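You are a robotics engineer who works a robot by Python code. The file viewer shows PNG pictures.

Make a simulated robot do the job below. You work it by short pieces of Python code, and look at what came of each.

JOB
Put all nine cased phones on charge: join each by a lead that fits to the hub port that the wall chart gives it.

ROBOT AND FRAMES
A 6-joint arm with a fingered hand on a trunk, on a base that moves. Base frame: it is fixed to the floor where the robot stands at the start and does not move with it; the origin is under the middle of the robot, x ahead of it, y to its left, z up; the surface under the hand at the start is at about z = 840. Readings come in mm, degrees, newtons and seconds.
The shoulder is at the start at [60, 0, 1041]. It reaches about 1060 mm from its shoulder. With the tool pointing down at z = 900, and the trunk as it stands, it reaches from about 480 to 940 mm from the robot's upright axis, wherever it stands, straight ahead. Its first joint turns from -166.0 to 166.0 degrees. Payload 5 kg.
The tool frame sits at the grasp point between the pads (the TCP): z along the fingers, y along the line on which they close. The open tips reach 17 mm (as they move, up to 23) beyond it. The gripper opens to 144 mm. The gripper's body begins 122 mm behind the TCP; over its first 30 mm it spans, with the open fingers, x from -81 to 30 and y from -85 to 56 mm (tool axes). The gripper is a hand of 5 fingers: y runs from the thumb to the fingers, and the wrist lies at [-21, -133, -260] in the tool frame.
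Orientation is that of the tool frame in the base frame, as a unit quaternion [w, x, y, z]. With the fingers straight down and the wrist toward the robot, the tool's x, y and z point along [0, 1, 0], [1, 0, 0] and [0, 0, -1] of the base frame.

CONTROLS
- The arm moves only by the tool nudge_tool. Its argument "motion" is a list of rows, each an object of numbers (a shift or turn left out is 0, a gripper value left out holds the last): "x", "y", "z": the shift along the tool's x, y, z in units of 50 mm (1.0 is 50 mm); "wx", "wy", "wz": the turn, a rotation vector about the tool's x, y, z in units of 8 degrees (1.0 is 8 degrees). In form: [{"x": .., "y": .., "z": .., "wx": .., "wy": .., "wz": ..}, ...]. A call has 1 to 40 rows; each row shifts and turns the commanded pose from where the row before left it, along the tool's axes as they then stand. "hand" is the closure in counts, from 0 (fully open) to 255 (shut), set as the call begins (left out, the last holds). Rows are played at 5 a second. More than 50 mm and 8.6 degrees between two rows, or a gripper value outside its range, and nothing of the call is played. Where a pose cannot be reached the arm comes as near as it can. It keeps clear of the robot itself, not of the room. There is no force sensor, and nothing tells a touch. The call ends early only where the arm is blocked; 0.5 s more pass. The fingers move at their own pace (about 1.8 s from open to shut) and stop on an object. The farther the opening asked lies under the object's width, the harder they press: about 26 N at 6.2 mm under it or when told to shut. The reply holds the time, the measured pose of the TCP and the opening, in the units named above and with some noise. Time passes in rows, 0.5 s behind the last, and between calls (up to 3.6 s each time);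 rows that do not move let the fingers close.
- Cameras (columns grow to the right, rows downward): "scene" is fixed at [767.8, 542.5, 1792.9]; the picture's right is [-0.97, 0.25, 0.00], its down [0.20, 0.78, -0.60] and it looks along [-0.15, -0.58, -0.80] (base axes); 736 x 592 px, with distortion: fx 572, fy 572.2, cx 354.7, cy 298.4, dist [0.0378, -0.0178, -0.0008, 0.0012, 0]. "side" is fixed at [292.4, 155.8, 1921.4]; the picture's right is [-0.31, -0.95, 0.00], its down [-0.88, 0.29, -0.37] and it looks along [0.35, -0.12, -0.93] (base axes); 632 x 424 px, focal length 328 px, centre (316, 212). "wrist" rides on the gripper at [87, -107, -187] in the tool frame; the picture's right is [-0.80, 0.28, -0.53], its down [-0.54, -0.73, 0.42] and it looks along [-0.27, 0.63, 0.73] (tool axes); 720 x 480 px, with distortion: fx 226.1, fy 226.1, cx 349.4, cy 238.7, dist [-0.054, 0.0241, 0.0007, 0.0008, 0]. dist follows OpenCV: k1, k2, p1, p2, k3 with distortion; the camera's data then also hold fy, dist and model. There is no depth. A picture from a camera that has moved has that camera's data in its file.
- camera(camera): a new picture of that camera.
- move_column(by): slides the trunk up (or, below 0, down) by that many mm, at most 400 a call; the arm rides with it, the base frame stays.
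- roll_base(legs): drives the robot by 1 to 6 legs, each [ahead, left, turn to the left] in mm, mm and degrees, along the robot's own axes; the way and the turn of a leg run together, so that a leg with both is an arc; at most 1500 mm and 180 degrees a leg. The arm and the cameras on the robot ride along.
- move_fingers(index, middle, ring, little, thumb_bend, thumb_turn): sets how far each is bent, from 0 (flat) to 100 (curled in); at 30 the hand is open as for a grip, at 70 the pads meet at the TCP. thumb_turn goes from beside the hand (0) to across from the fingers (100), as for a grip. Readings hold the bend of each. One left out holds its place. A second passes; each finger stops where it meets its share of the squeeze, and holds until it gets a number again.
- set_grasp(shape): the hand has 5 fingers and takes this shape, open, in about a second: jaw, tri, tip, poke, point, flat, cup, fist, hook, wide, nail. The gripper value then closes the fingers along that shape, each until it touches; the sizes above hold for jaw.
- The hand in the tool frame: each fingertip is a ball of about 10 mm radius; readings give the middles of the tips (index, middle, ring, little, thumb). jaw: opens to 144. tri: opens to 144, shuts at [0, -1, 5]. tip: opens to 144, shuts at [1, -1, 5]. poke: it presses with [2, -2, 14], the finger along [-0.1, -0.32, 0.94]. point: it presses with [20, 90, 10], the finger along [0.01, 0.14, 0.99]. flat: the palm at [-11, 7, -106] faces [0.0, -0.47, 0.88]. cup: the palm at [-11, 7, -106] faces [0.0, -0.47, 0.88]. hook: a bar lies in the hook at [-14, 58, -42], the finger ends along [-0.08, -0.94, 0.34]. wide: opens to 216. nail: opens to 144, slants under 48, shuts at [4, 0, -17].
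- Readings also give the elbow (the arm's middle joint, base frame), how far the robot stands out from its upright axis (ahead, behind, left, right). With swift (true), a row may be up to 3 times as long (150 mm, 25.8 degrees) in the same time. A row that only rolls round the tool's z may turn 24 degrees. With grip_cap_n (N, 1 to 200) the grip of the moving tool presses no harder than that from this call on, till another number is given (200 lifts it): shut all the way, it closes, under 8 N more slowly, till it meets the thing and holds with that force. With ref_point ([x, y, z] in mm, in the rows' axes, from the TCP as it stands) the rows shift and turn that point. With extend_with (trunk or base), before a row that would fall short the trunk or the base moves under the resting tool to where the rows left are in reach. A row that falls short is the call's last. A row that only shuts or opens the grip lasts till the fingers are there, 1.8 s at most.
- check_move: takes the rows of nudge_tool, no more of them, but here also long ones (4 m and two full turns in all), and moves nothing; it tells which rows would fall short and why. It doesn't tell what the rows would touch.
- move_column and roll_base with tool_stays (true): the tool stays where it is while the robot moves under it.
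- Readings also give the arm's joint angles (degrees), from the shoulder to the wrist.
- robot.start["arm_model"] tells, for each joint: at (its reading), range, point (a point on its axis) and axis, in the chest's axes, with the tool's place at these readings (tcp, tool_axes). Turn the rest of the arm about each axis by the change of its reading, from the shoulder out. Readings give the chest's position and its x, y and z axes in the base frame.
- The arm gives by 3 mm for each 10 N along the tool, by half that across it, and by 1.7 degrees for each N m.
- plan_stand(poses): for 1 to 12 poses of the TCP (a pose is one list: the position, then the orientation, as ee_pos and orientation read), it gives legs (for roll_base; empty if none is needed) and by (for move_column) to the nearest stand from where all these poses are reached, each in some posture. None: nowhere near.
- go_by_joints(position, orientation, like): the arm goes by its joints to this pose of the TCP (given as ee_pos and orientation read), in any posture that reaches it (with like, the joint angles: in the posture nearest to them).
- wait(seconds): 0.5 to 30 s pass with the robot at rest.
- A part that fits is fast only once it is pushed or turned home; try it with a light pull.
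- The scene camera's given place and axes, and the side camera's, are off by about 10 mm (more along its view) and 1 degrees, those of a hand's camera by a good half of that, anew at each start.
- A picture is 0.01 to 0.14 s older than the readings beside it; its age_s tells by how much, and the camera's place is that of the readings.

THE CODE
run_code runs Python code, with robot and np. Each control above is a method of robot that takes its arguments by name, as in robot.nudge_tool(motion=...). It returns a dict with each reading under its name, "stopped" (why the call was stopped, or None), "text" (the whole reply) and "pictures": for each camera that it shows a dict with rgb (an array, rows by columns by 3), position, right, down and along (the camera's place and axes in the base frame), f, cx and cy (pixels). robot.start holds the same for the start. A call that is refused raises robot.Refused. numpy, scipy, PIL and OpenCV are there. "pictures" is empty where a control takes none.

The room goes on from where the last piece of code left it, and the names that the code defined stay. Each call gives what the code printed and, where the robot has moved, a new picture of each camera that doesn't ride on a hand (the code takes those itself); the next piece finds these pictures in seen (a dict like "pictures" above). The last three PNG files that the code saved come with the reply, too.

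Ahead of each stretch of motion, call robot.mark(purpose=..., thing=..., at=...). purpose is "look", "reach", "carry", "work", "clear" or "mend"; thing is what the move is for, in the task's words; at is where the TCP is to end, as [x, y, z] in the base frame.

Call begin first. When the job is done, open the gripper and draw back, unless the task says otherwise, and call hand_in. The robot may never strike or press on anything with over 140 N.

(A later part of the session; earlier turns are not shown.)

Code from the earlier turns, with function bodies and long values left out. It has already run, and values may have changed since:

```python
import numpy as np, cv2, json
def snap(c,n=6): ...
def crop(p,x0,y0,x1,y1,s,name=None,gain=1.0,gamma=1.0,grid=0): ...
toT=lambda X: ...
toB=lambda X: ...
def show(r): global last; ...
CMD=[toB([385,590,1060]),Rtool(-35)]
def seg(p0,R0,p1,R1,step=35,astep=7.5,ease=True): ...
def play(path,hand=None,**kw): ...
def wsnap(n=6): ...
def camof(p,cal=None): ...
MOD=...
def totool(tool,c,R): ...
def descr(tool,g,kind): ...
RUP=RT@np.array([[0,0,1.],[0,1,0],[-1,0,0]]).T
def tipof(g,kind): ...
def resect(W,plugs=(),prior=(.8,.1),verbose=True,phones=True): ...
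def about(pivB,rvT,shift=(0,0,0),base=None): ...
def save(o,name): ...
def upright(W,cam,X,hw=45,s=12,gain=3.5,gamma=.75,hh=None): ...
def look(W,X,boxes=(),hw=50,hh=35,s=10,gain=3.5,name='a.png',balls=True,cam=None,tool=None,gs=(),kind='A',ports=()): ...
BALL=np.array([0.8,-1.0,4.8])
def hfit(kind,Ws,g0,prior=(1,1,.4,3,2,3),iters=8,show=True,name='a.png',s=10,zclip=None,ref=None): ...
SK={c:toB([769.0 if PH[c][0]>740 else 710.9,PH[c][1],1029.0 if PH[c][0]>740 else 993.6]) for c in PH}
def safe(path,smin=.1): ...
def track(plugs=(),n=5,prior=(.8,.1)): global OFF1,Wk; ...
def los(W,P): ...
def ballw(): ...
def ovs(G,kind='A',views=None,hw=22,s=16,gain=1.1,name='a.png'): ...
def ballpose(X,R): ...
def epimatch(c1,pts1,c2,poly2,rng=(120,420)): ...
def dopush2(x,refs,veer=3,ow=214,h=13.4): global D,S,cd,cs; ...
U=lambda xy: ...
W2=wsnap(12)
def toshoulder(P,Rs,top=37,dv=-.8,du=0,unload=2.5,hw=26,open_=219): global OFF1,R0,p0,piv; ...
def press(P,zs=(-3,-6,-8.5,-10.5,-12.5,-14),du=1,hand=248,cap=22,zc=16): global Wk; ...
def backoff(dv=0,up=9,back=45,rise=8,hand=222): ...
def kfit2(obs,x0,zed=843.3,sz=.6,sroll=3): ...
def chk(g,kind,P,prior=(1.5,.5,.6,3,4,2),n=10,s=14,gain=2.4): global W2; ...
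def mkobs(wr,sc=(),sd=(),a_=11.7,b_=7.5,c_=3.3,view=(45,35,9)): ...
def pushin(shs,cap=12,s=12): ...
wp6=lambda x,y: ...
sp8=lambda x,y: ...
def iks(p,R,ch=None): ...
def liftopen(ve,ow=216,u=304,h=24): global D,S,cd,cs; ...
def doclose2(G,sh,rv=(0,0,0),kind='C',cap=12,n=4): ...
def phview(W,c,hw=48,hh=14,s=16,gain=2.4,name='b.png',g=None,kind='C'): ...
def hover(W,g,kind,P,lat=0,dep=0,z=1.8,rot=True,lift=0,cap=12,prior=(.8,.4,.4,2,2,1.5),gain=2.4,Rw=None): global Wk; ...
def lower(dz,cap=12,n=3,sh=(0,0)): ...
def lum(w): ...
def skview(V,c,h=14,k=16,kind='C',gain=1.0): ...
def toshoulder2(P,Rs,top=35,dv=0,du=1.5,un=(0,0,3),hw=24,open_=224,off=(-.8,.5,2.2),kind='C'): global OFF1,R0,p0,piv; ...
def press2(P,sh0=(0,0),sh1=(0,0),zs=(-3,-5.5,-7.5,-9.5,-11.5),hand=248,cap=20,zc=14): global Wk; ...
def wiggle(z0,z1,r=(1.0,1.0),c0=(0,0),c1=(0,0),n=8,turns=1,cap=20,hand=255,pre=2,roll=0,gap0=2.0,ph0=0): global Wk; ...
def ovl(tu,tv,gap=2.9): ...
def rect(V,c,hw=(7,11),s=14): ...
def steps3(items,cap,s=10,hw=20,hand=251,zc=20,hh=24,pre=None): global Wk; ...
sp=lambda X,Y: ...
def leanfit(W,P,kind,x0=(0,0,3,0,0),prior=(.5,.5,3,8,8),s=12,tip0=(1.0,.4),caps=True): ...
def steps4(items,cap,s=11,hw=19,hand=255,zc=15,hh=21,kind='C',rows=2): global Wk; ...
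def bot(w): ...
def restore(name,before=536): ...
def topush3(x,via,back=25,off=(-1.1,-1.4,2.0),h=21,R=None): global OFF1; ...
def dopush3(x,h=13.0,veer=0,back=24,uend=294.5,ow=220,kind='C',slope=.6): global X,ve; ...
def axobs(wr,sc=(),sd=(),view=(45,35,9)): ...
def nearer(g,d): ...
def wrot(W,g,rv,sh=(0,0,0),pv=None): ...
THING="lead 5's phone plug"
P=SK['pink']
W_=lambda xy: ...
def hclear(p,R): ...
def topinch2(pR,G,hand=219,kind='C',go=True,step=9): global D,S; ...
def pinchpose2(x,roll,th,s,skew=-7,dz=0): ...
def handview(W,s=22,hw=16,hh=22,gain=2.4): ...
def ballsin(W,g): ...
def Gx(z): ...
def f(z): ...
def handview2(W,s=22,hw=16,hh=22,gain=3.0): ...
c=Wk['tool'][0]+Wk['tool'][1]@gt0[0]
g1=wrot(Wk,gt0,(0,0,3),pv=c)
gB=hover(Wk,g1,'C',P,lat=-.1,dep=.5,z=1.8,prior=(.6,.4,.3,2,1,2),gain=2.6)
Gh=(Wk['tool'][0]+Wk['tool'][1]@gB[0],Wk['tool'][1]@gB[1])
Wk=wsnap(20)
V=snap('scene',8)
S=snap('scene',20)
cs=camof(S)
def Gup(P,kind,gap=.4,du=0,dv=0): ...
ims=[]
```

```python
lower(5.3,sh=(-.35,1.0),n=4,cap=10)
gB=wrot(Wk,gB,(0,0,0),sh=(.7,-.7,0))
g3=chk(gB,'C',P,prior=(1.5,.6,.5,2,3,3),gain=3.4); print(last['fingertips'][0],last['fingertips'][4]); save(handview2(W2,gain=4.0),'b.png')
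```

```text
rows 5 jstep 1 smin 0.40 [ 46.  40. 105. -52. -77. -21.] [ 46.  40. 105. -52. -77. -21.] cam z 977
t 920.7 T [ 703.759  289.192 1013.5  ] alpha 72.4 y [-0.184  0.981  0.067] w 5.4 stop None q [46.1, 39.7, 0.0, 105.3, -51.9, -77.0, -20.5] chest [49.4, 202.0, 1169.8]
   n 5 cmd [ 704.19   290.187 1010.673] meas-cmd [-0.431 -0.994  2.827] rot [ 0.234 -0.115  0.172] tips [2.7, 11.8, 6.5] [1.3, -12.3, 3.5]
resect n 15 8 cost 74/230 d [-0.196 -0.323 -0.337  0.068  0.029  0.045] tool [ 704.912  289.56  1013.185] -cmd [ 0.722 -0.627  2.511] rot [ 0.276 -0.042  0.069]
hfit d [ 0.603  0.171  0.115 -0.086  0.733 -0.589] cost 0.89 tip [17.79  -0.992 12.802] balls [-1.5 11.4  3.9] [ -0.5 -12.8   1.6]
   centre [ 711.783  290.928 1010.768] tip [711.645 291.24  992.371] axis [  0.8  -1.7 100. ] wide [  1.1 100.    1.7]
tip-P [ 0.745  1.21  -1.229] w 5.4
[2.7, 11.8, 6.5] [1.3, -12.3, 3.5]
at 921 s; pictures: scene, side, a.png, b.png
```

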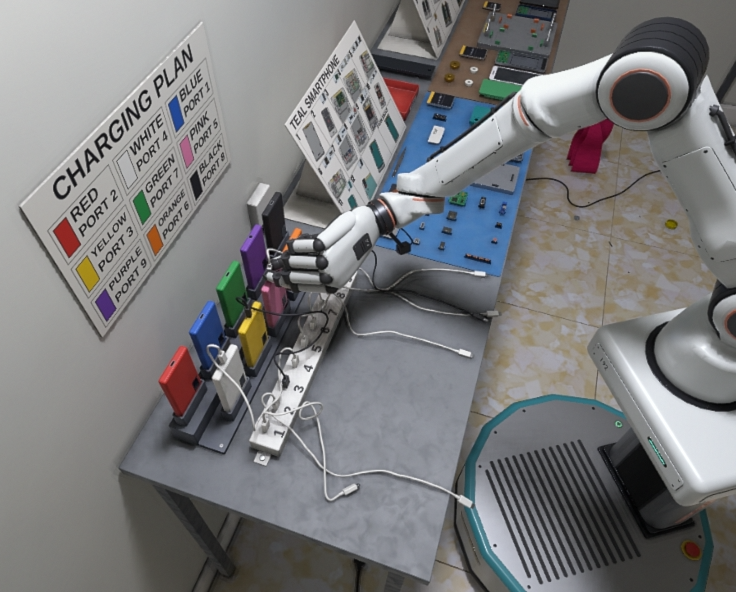

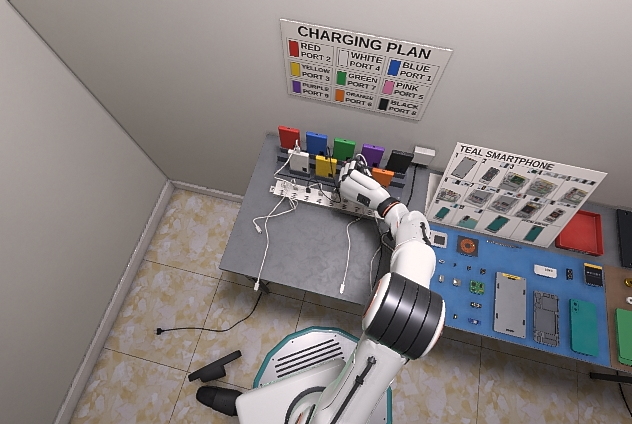

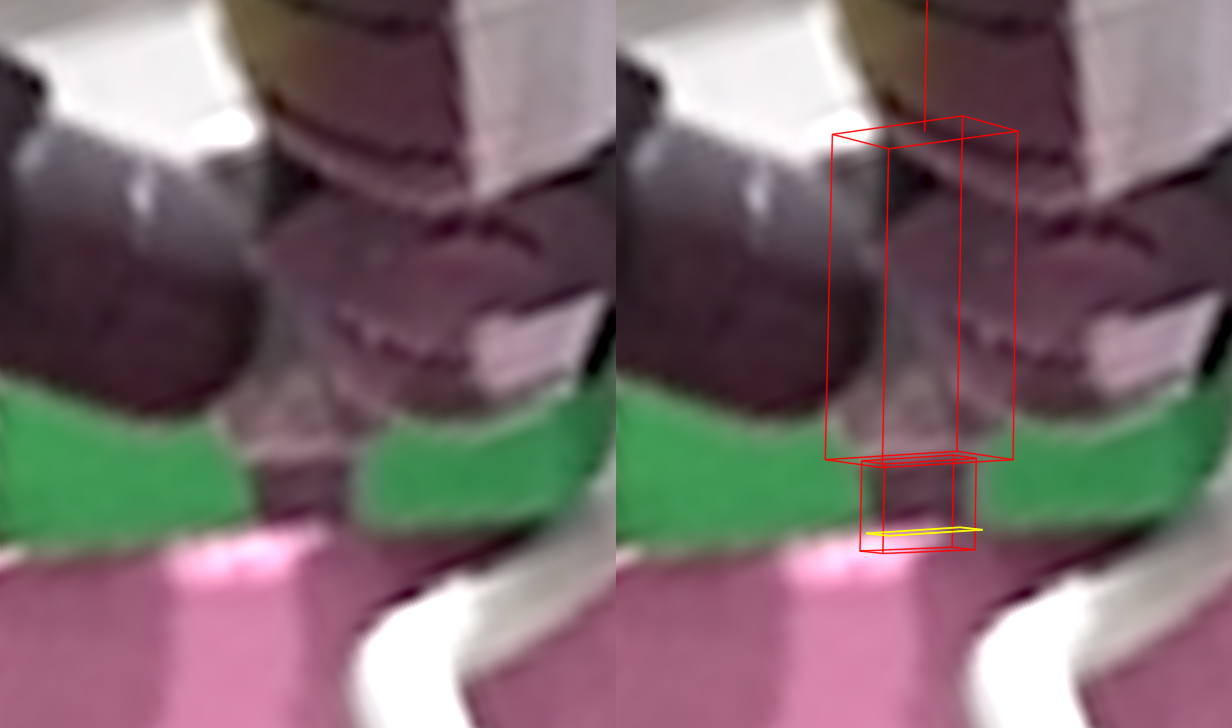

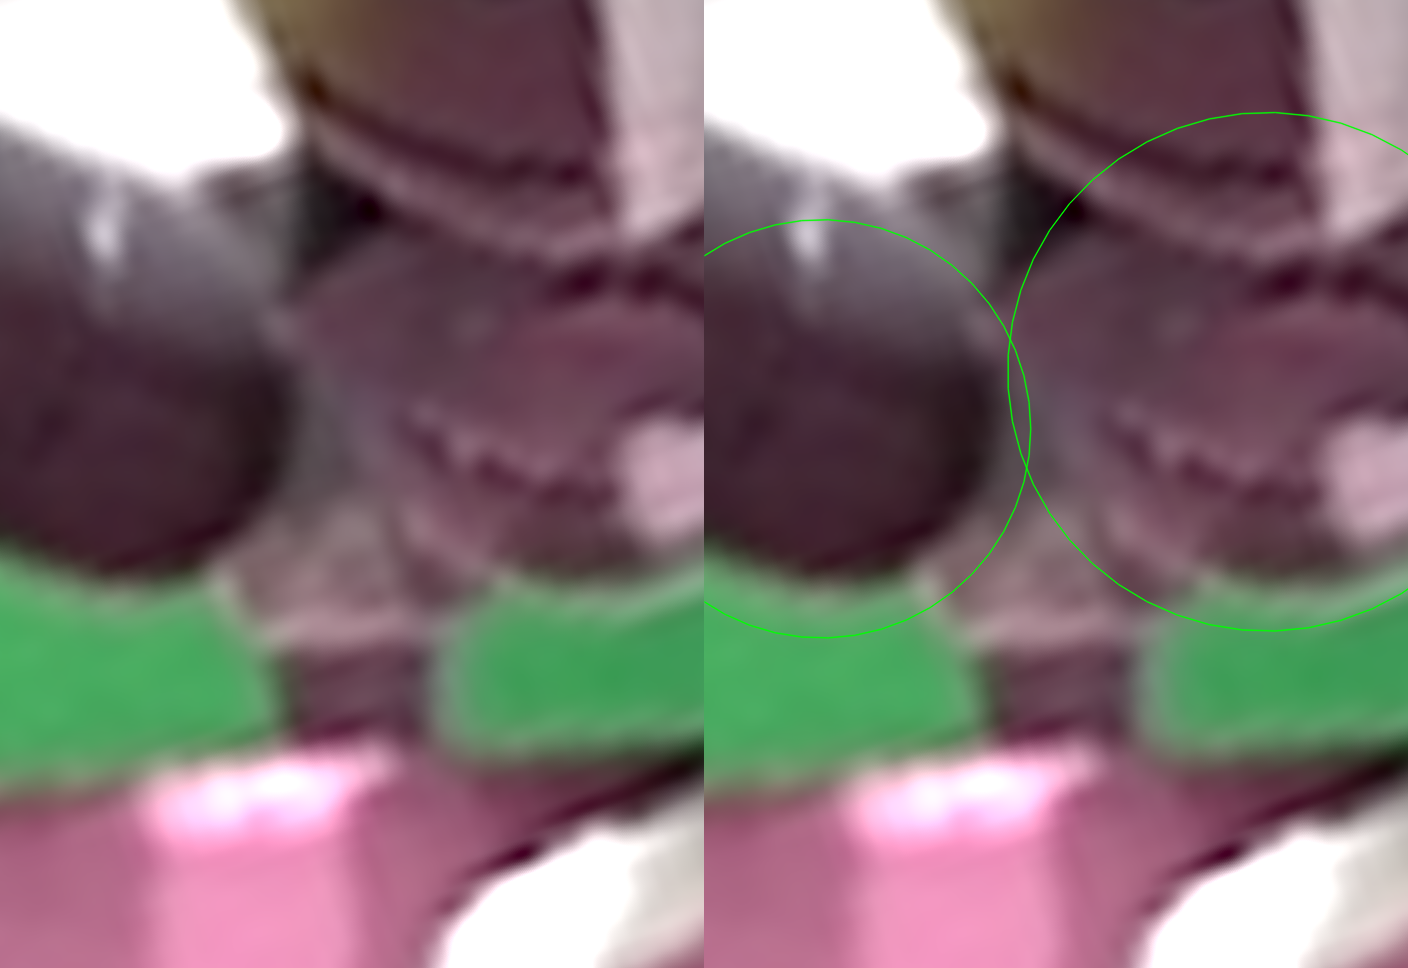

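```python
p0,R0=CMD[0].copy(),CMD[1].copy(); piv=P+[0,0,18]
def sceneplug(G_,k='C',s=26,gain=1.0):
    global S,cs
    S=snap('scene',14); cs=camof(S); uv=np.ravel(cs.proj(G_[0])); x0,y0=int(uv[0])-10,int(uv[1])-13
    o=crop(S,x0,y0,x0+20,y0+24,s,gain=gain,grid=2); return np.hstack([o,ovl(o.copy(),cs,x0,y0,s,G_,k)])
i1=sceneplug(Gup(P,'C',gap=5.4,du=1.0,dv=.4))
robot.mark(purpose='work',thing=THING,at=list(p0+[0,0,-3]))
steps4([((0,0,-1.4),(0,0,0))],cap=10,rows=1,s=16,zc=12,hh=18,hw=19)
i2=sceneplug(Gup(P,'C',gap=5.0,du=1.0,dv=.4)); save(np.vstack([i1,i2]),'b.png'); save(bot(Wk),'c.png')
```

```text
(0, 0, -1.4) (0, 0, 0) t 921.3 z 1012.3 lag [ 0.4 -0.9  3.1] w 3.4 [ 2.7 11.8  6.5] [  0.9 -13.    3.9] balls [-3.2 12.1 15. ] [ -0.6 -12.8  15.8]
at 921 s; pictures: scene, side, a.png, b.png, c.png
```

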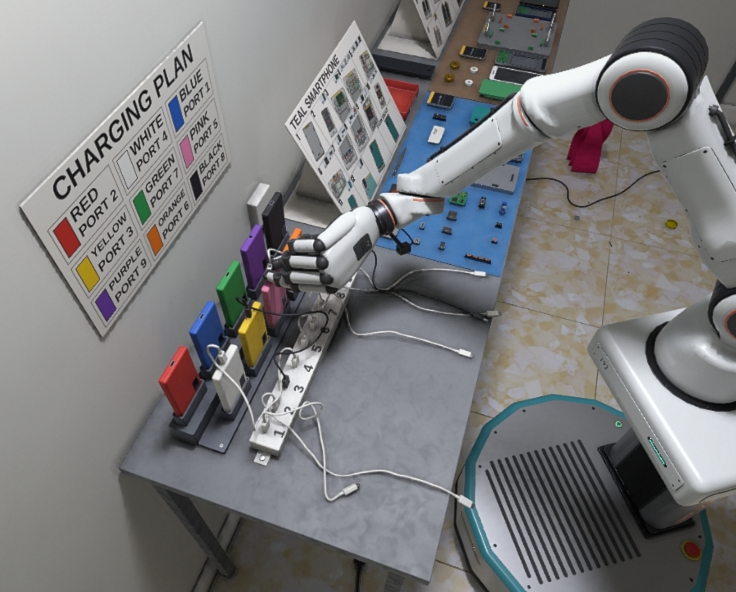

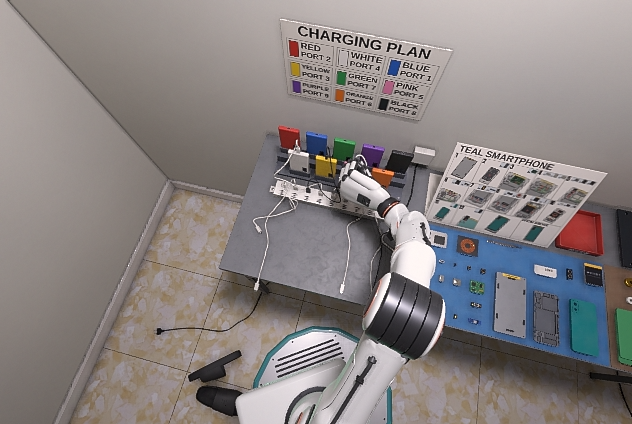

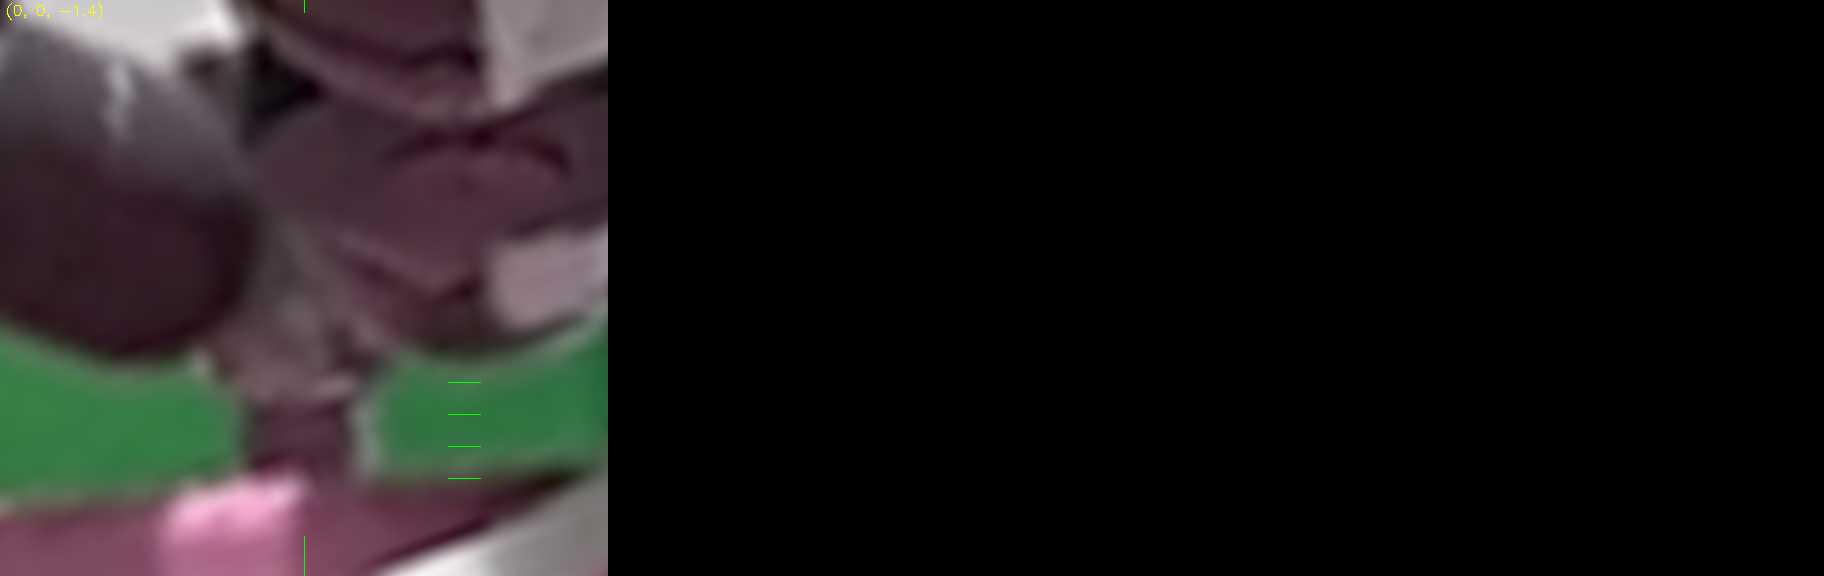

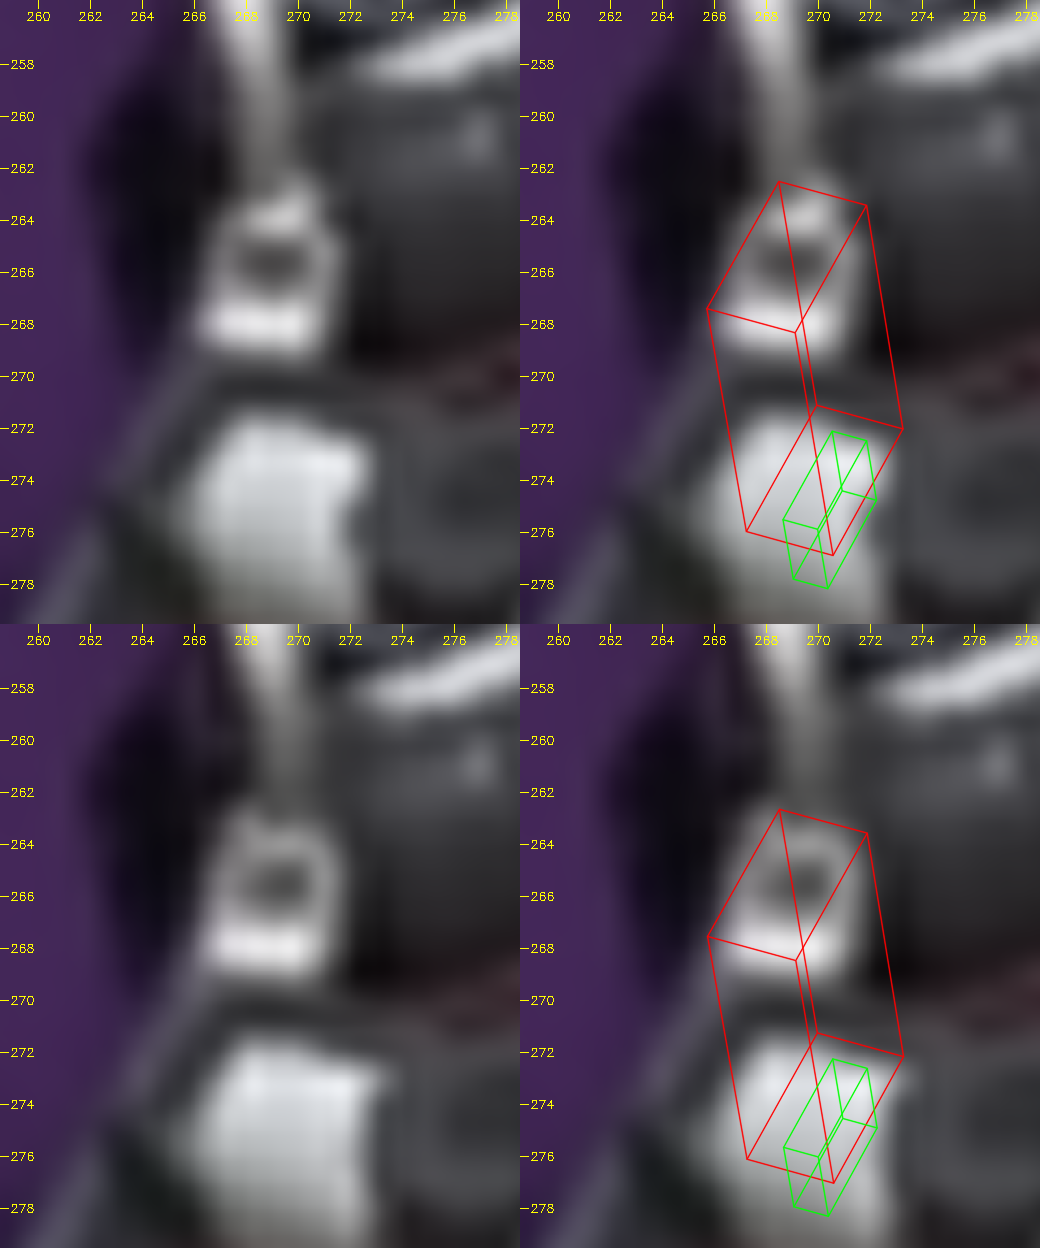

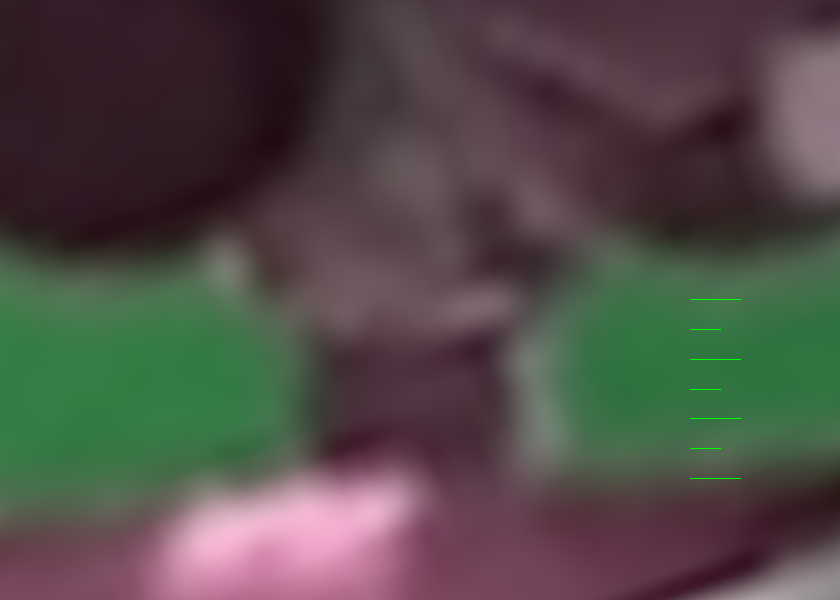

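```python
piv=P+toB([1.0,.6,18])
path=[about(piv,rv,sh,(p0,R0)) for sh,rv in [((0,0,.8),(0,0,-2)),((.2,-.2,.8),(0,0,-8)),((.4,-.3,.3),(0,0,-13.5))]]
robot.mark(purpose='work',thing=THING,at=list(path[-1][0]+[0,0,-3]))
play(safe(path),hand=255,grip_cap_n=10)
steps4([((.4,-.3,-1.4),(0,0,-13.5))],cap=10,rows=1,s=16,zc=12,hh=18,hw=19)
save(sceneplug(Gup(P,'C',gap=4.0,du=1.0,dv=.4)),'b.png'); save(bot(Wk),'c.png')
```

```text
rows 3 jstep 8 smin 0.36 [ 40.  36. 107. -50. -75. -34.] [ 45.  39. 114. -34. -68. -23.] cam z 977
t 922.3 T [ 704.599  291.76  1012.3  ] alpha 72.3 y [0.052 0.996 0.066] w 3.6 stop None q [40.6, 35.2, 0.0, 114.1, -34.7, -67.9, -32.9] chest [49.4, 202.1, 1169.8]
   n 3 cmd [ 704.699  291.699 1010.973] meas-cmd [-0.1    0.062  1.327] rot [0.17  0.311 0.122] tips [2.7, 11.8, 6.5] [0.9, -13.0, 3.9]
(0.4, -0.3, -1.4) (0, 0, -13.5) t 922.7 z 1012.4 lag [ 0.3 -0.2  3.1] w 3.6 [ 2.7 11.8  6.5] [  0.9 -13.    3.9] balls [ 0.1 13.2 15.1] [ -3.1 -11.6  15.9]
at 923 s; pictures: scene, side, a.png, b.png, c.png
```

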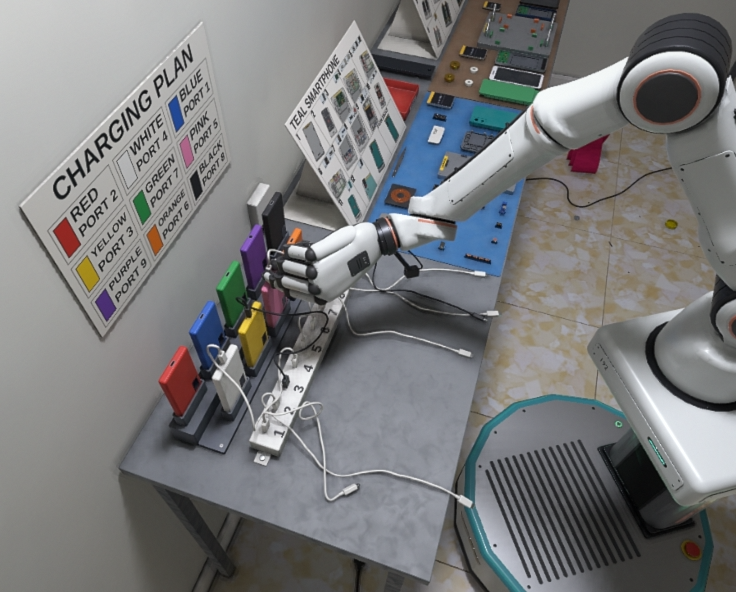

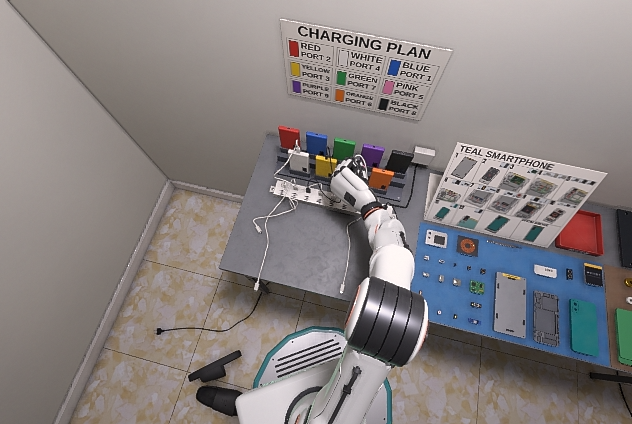

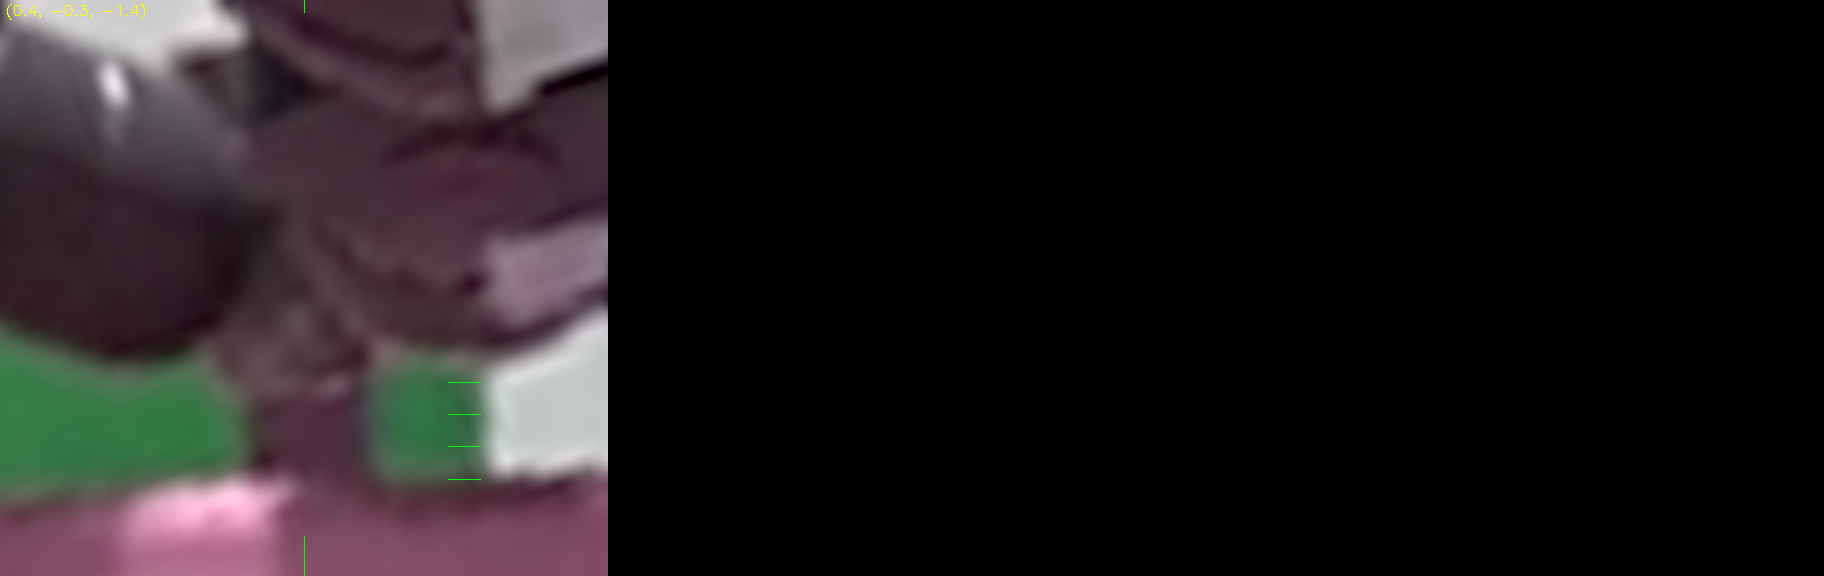

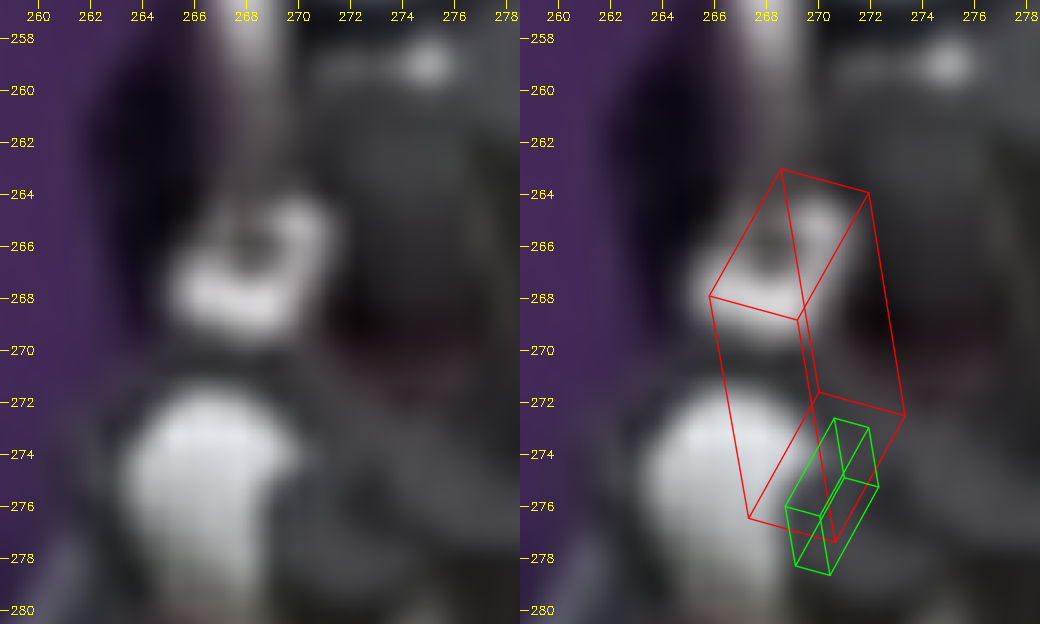

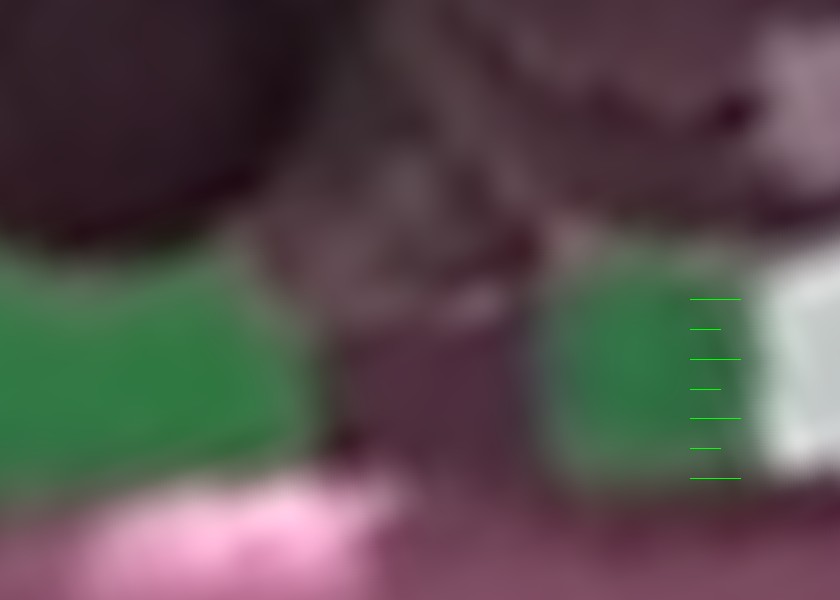

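```python
steps4([((.4,-1.3,-2.0),(0,0,-13.5)),((.3,-1.4,-3.4),(0,0,-13.5))],cap=11,rows=1,s=16,zc=12,hh=18,hw=19)
save(sceneplug(Gup(P,'C',gap=4.0,du=1.0,dv=.4)),'b.png'); save(bot(Wk),'c.png')
```

```text
(0.4, -1.3, -2.0) (0, 0, -13.5) t 923.0 z 1012.2 lag [-0.1  0.7  3.5] w 3.6 [ 2.7 11.8  6.5] [  0.9 -13.    3.9] balls [-0.3 13.2 14.9] [ -3.4 -11.6  15.7]
(0.3, -1.4, -3.4) (0, 0, -13.5) t 923.5 z 1010.9 lag [-0.6  0.6  3.6] w 2.8 [ 2.7 11.8  6.5] [ -1.5 -13.1   4.5] balls [-0.9 12.9 13.5] [ -2.8 -12.2  16.5]
at 924 s; pictures: scene, side, a.png, b.png, c.png
```

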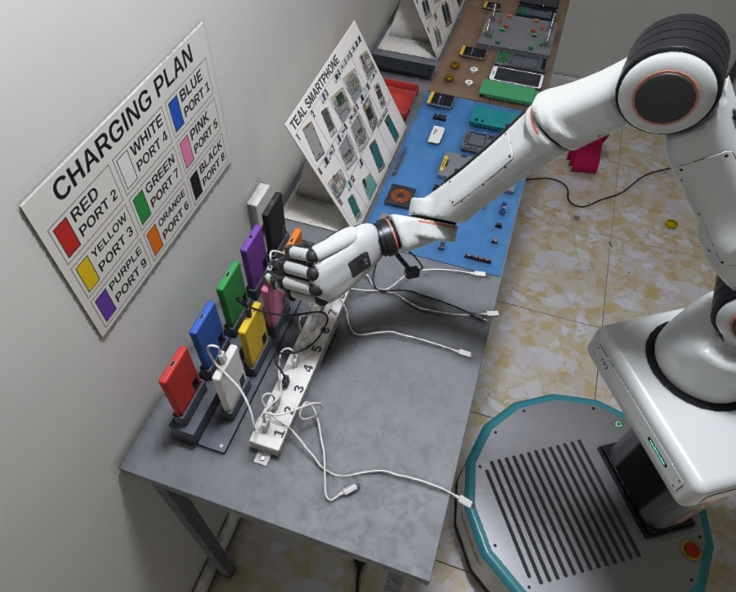

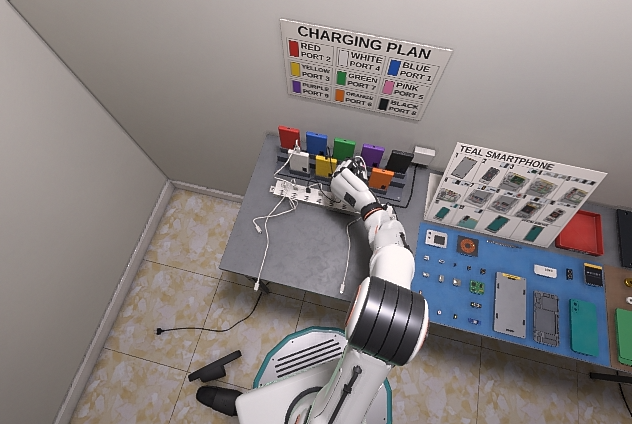

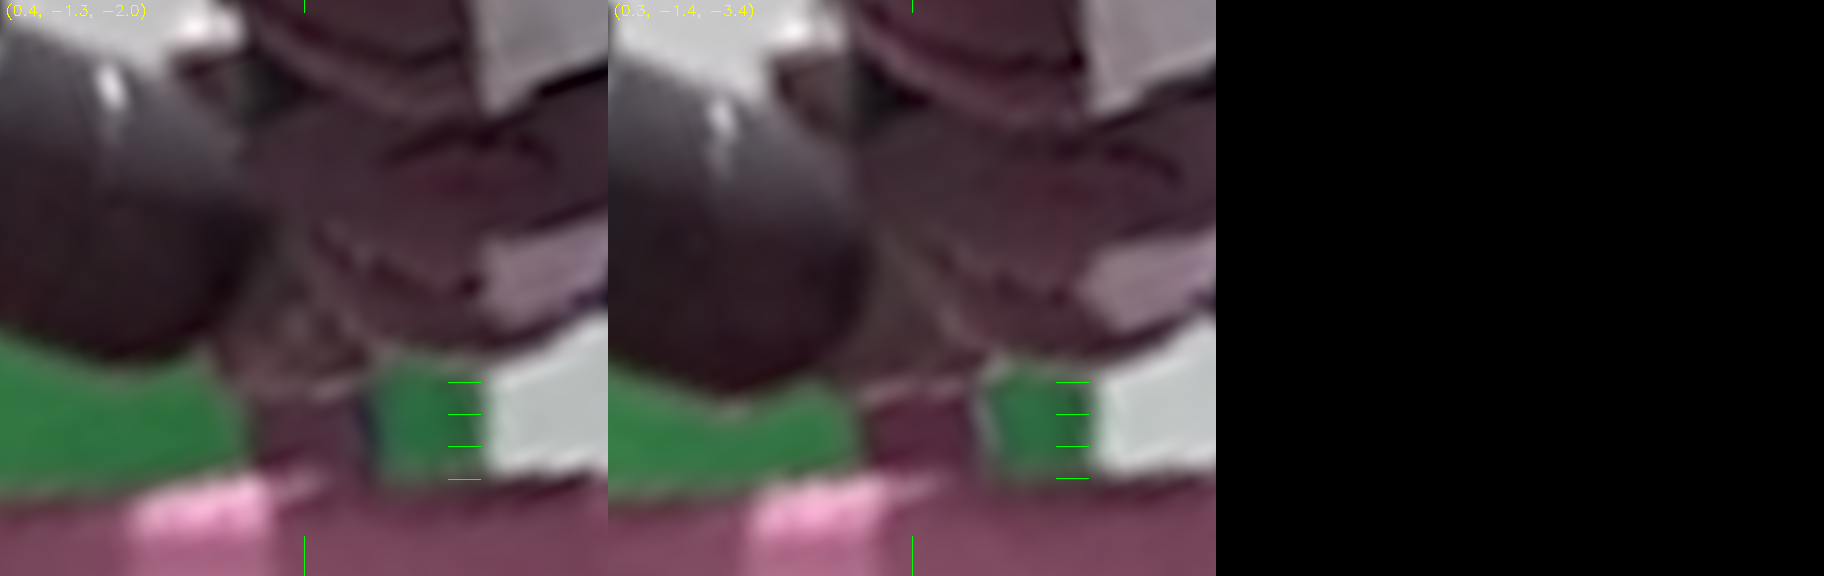

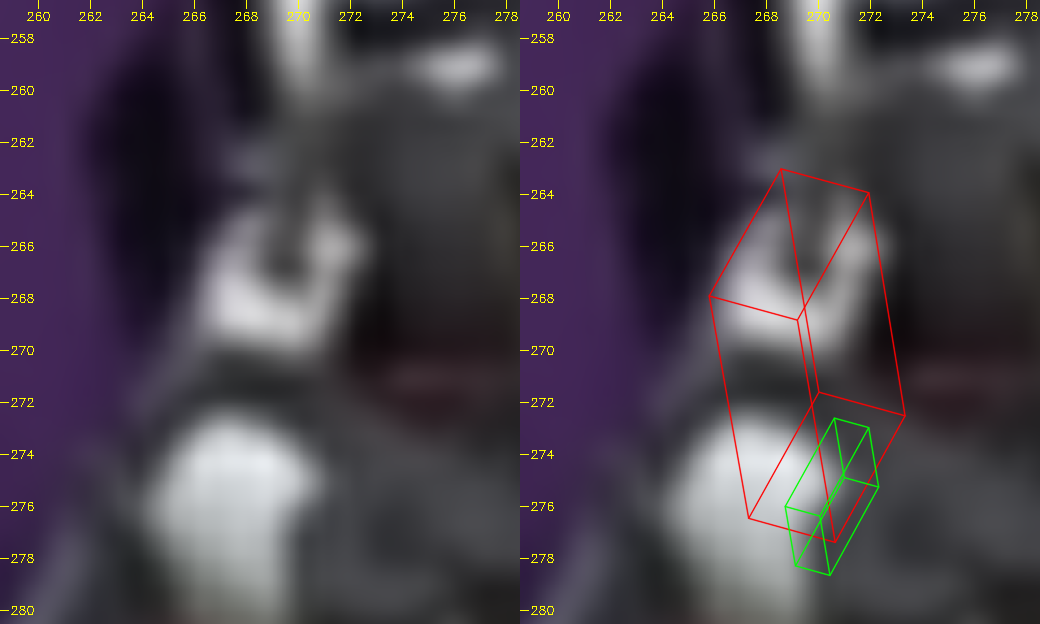

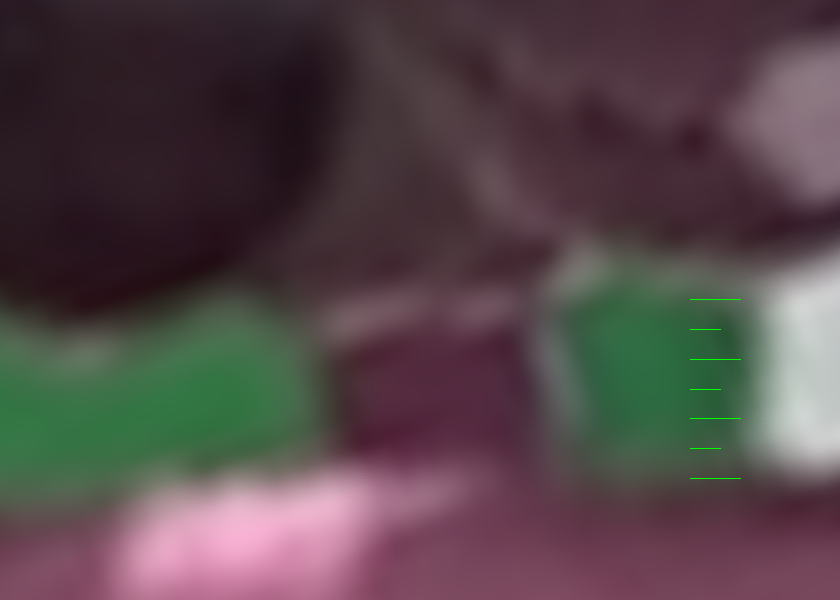

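```python
pa=about(piv,(0,0,-13.5),(.3,-1.2,3.2),(p0,R0))
pv2=pa[0]+pa[1]@BALL
pb=about(pv2,(0,11,0),(0,0,1.0),pa)
robot.mark(purpose='mend',thing=THING,at=list(pb[0]))
play(safe([pa]+seg(pa[0],pa[1],pb[0],pb[1],4,ease=False)+[pb]),hand=255,grip_cap_n=10)
track(n=20); print(Wk['read']['fingertips'][0],Wk['read']['fingertips'][4])
save(handview2(Wk,gain=3.5),'a.png'); save(sceneplug(Gup(P,'C',gap=9.0,du=1.0,dv=.4)),'b.png')
ft=np.array(Wk['read']['fingertips']); print('balls',toT(Wk['tool'][0]+Wk['tool'][1]@ft[0]-P),toT(Wk['tool'][0]+Wk['tool'][1]@ft[4]-P))
```

```text
rows 4 jstep 9 smin 0.30 [ 40.  31. 111. -50. -68. -33.] [ 41.  35. 114. -34. -55. -19.] cam z 980
t 924.9 T [ 705.266  291.834 1016.4  ] alpha 61.3 y [0.063 0.997 0.053] w 2.8 stop None q [40.3, 31.1, 0.0, 110.7, -51.2, -55.0, -17.8] chest [49.6, 202.0, 1169.8]
   n 4 cmd [ 705.109  290.799 1015.65 ] meas-cmd [0.157 1.035 0.75 ] rot [0.045 0.324 0.131] tips [2.7, 11.8, 6.5] [1.3, -13.6, 4.2]
resect n 9 9 cost 73/243 d [-0.31   0.764  1.198  0.132  0.087  0.16 ] tool [ 705.373  290.666 1016.482] -cmd [ 0.264 -0.132  0.832] rot [0.183 0.255 0.262]
[2.7, 11.8, 6.5] [1.3, -13.6, 4.2]
balls [-0.399 12.432 18.051] [ -3.279 -12.931  18.983]
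at 925 s; pictures: scene, side, a.png, b.png
```

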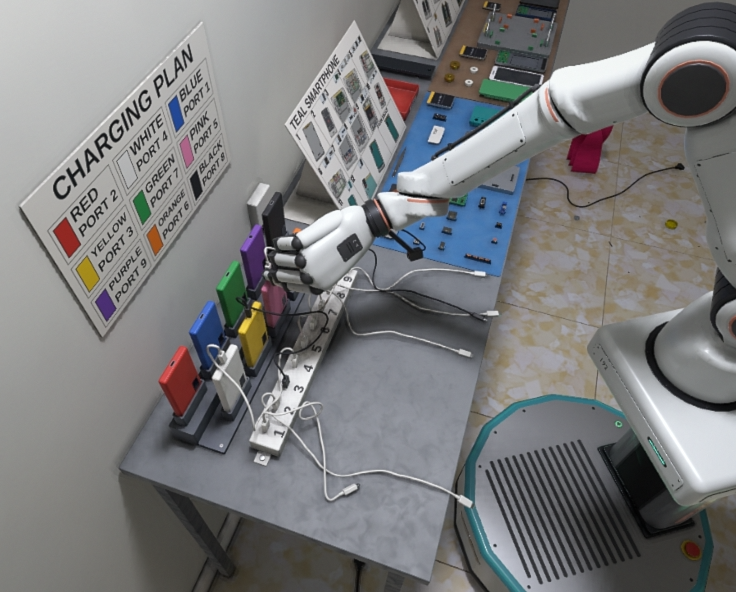

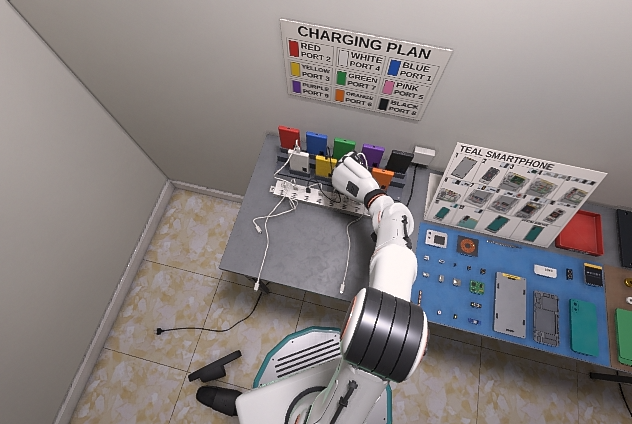

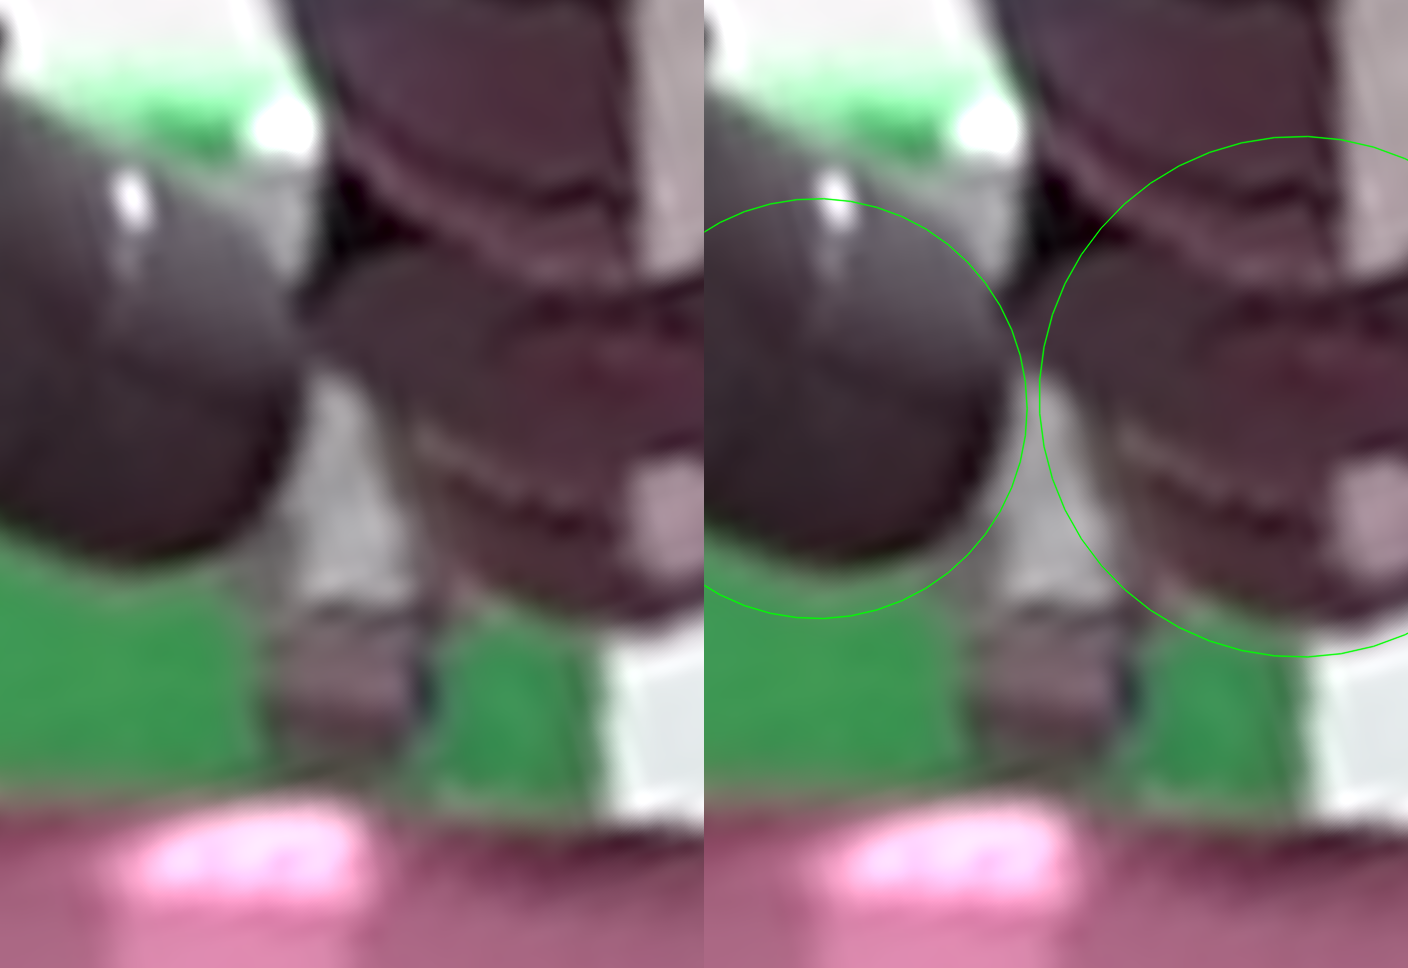

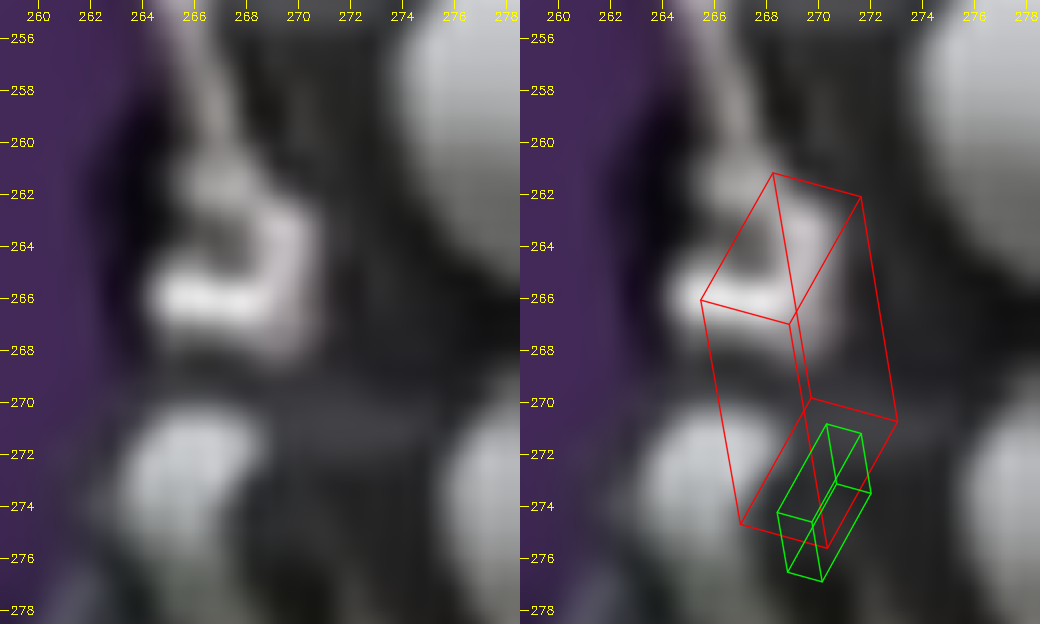

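```python
g1=totool(Wk['tool'],*Gup(P,'C',gap=8.4,du=2.9,dv=1.5))
gB=hfit('C',[Wk],g1,prior=(1.5,.6,.3,1,1,1.5),s=12,iters=10,zclip=P[2],show=False); descr(Wk['tool'],gB,'C')
d,rt=los(Wk,P); t=toT(Wk['tool'][0]+Wk['tool'][1]@tipof(gB,'C')-P); print(t,'lat %.2f dep %.2f'%(t@rt,t@d),d,rt)
look(Wk,P+[0,0,15],hw=16,hh=22,s=22,gain=3.2,gs=[gB],tool=Wk['tool'],cam=Wk['camr'],ports=[P+toB([1,.4,0])],name='a.png',kind='C',balls=False)
```

```text
hfit d [ 1.002  0.289  0.023 -0.078  0.096 -0.32 ] cost 1.18 tip [13.614  0.658 16.885] balls [-3.3 10.6  3.3] [ -2.2 -14.7   6.1]
   centre [ 713.777  291.82  1014.902] tip [713.747 291.923 996.502] axis [  0.2  -0.6 100. ] wide [  0.1 100.    0.6]
[2.847 1.892 2.902] lat -0.55 dep 3.37 [0.911 0.412 0.   ] [ 0.412 -0.911  0.   ]
at 925 s; pictures: a.png
```

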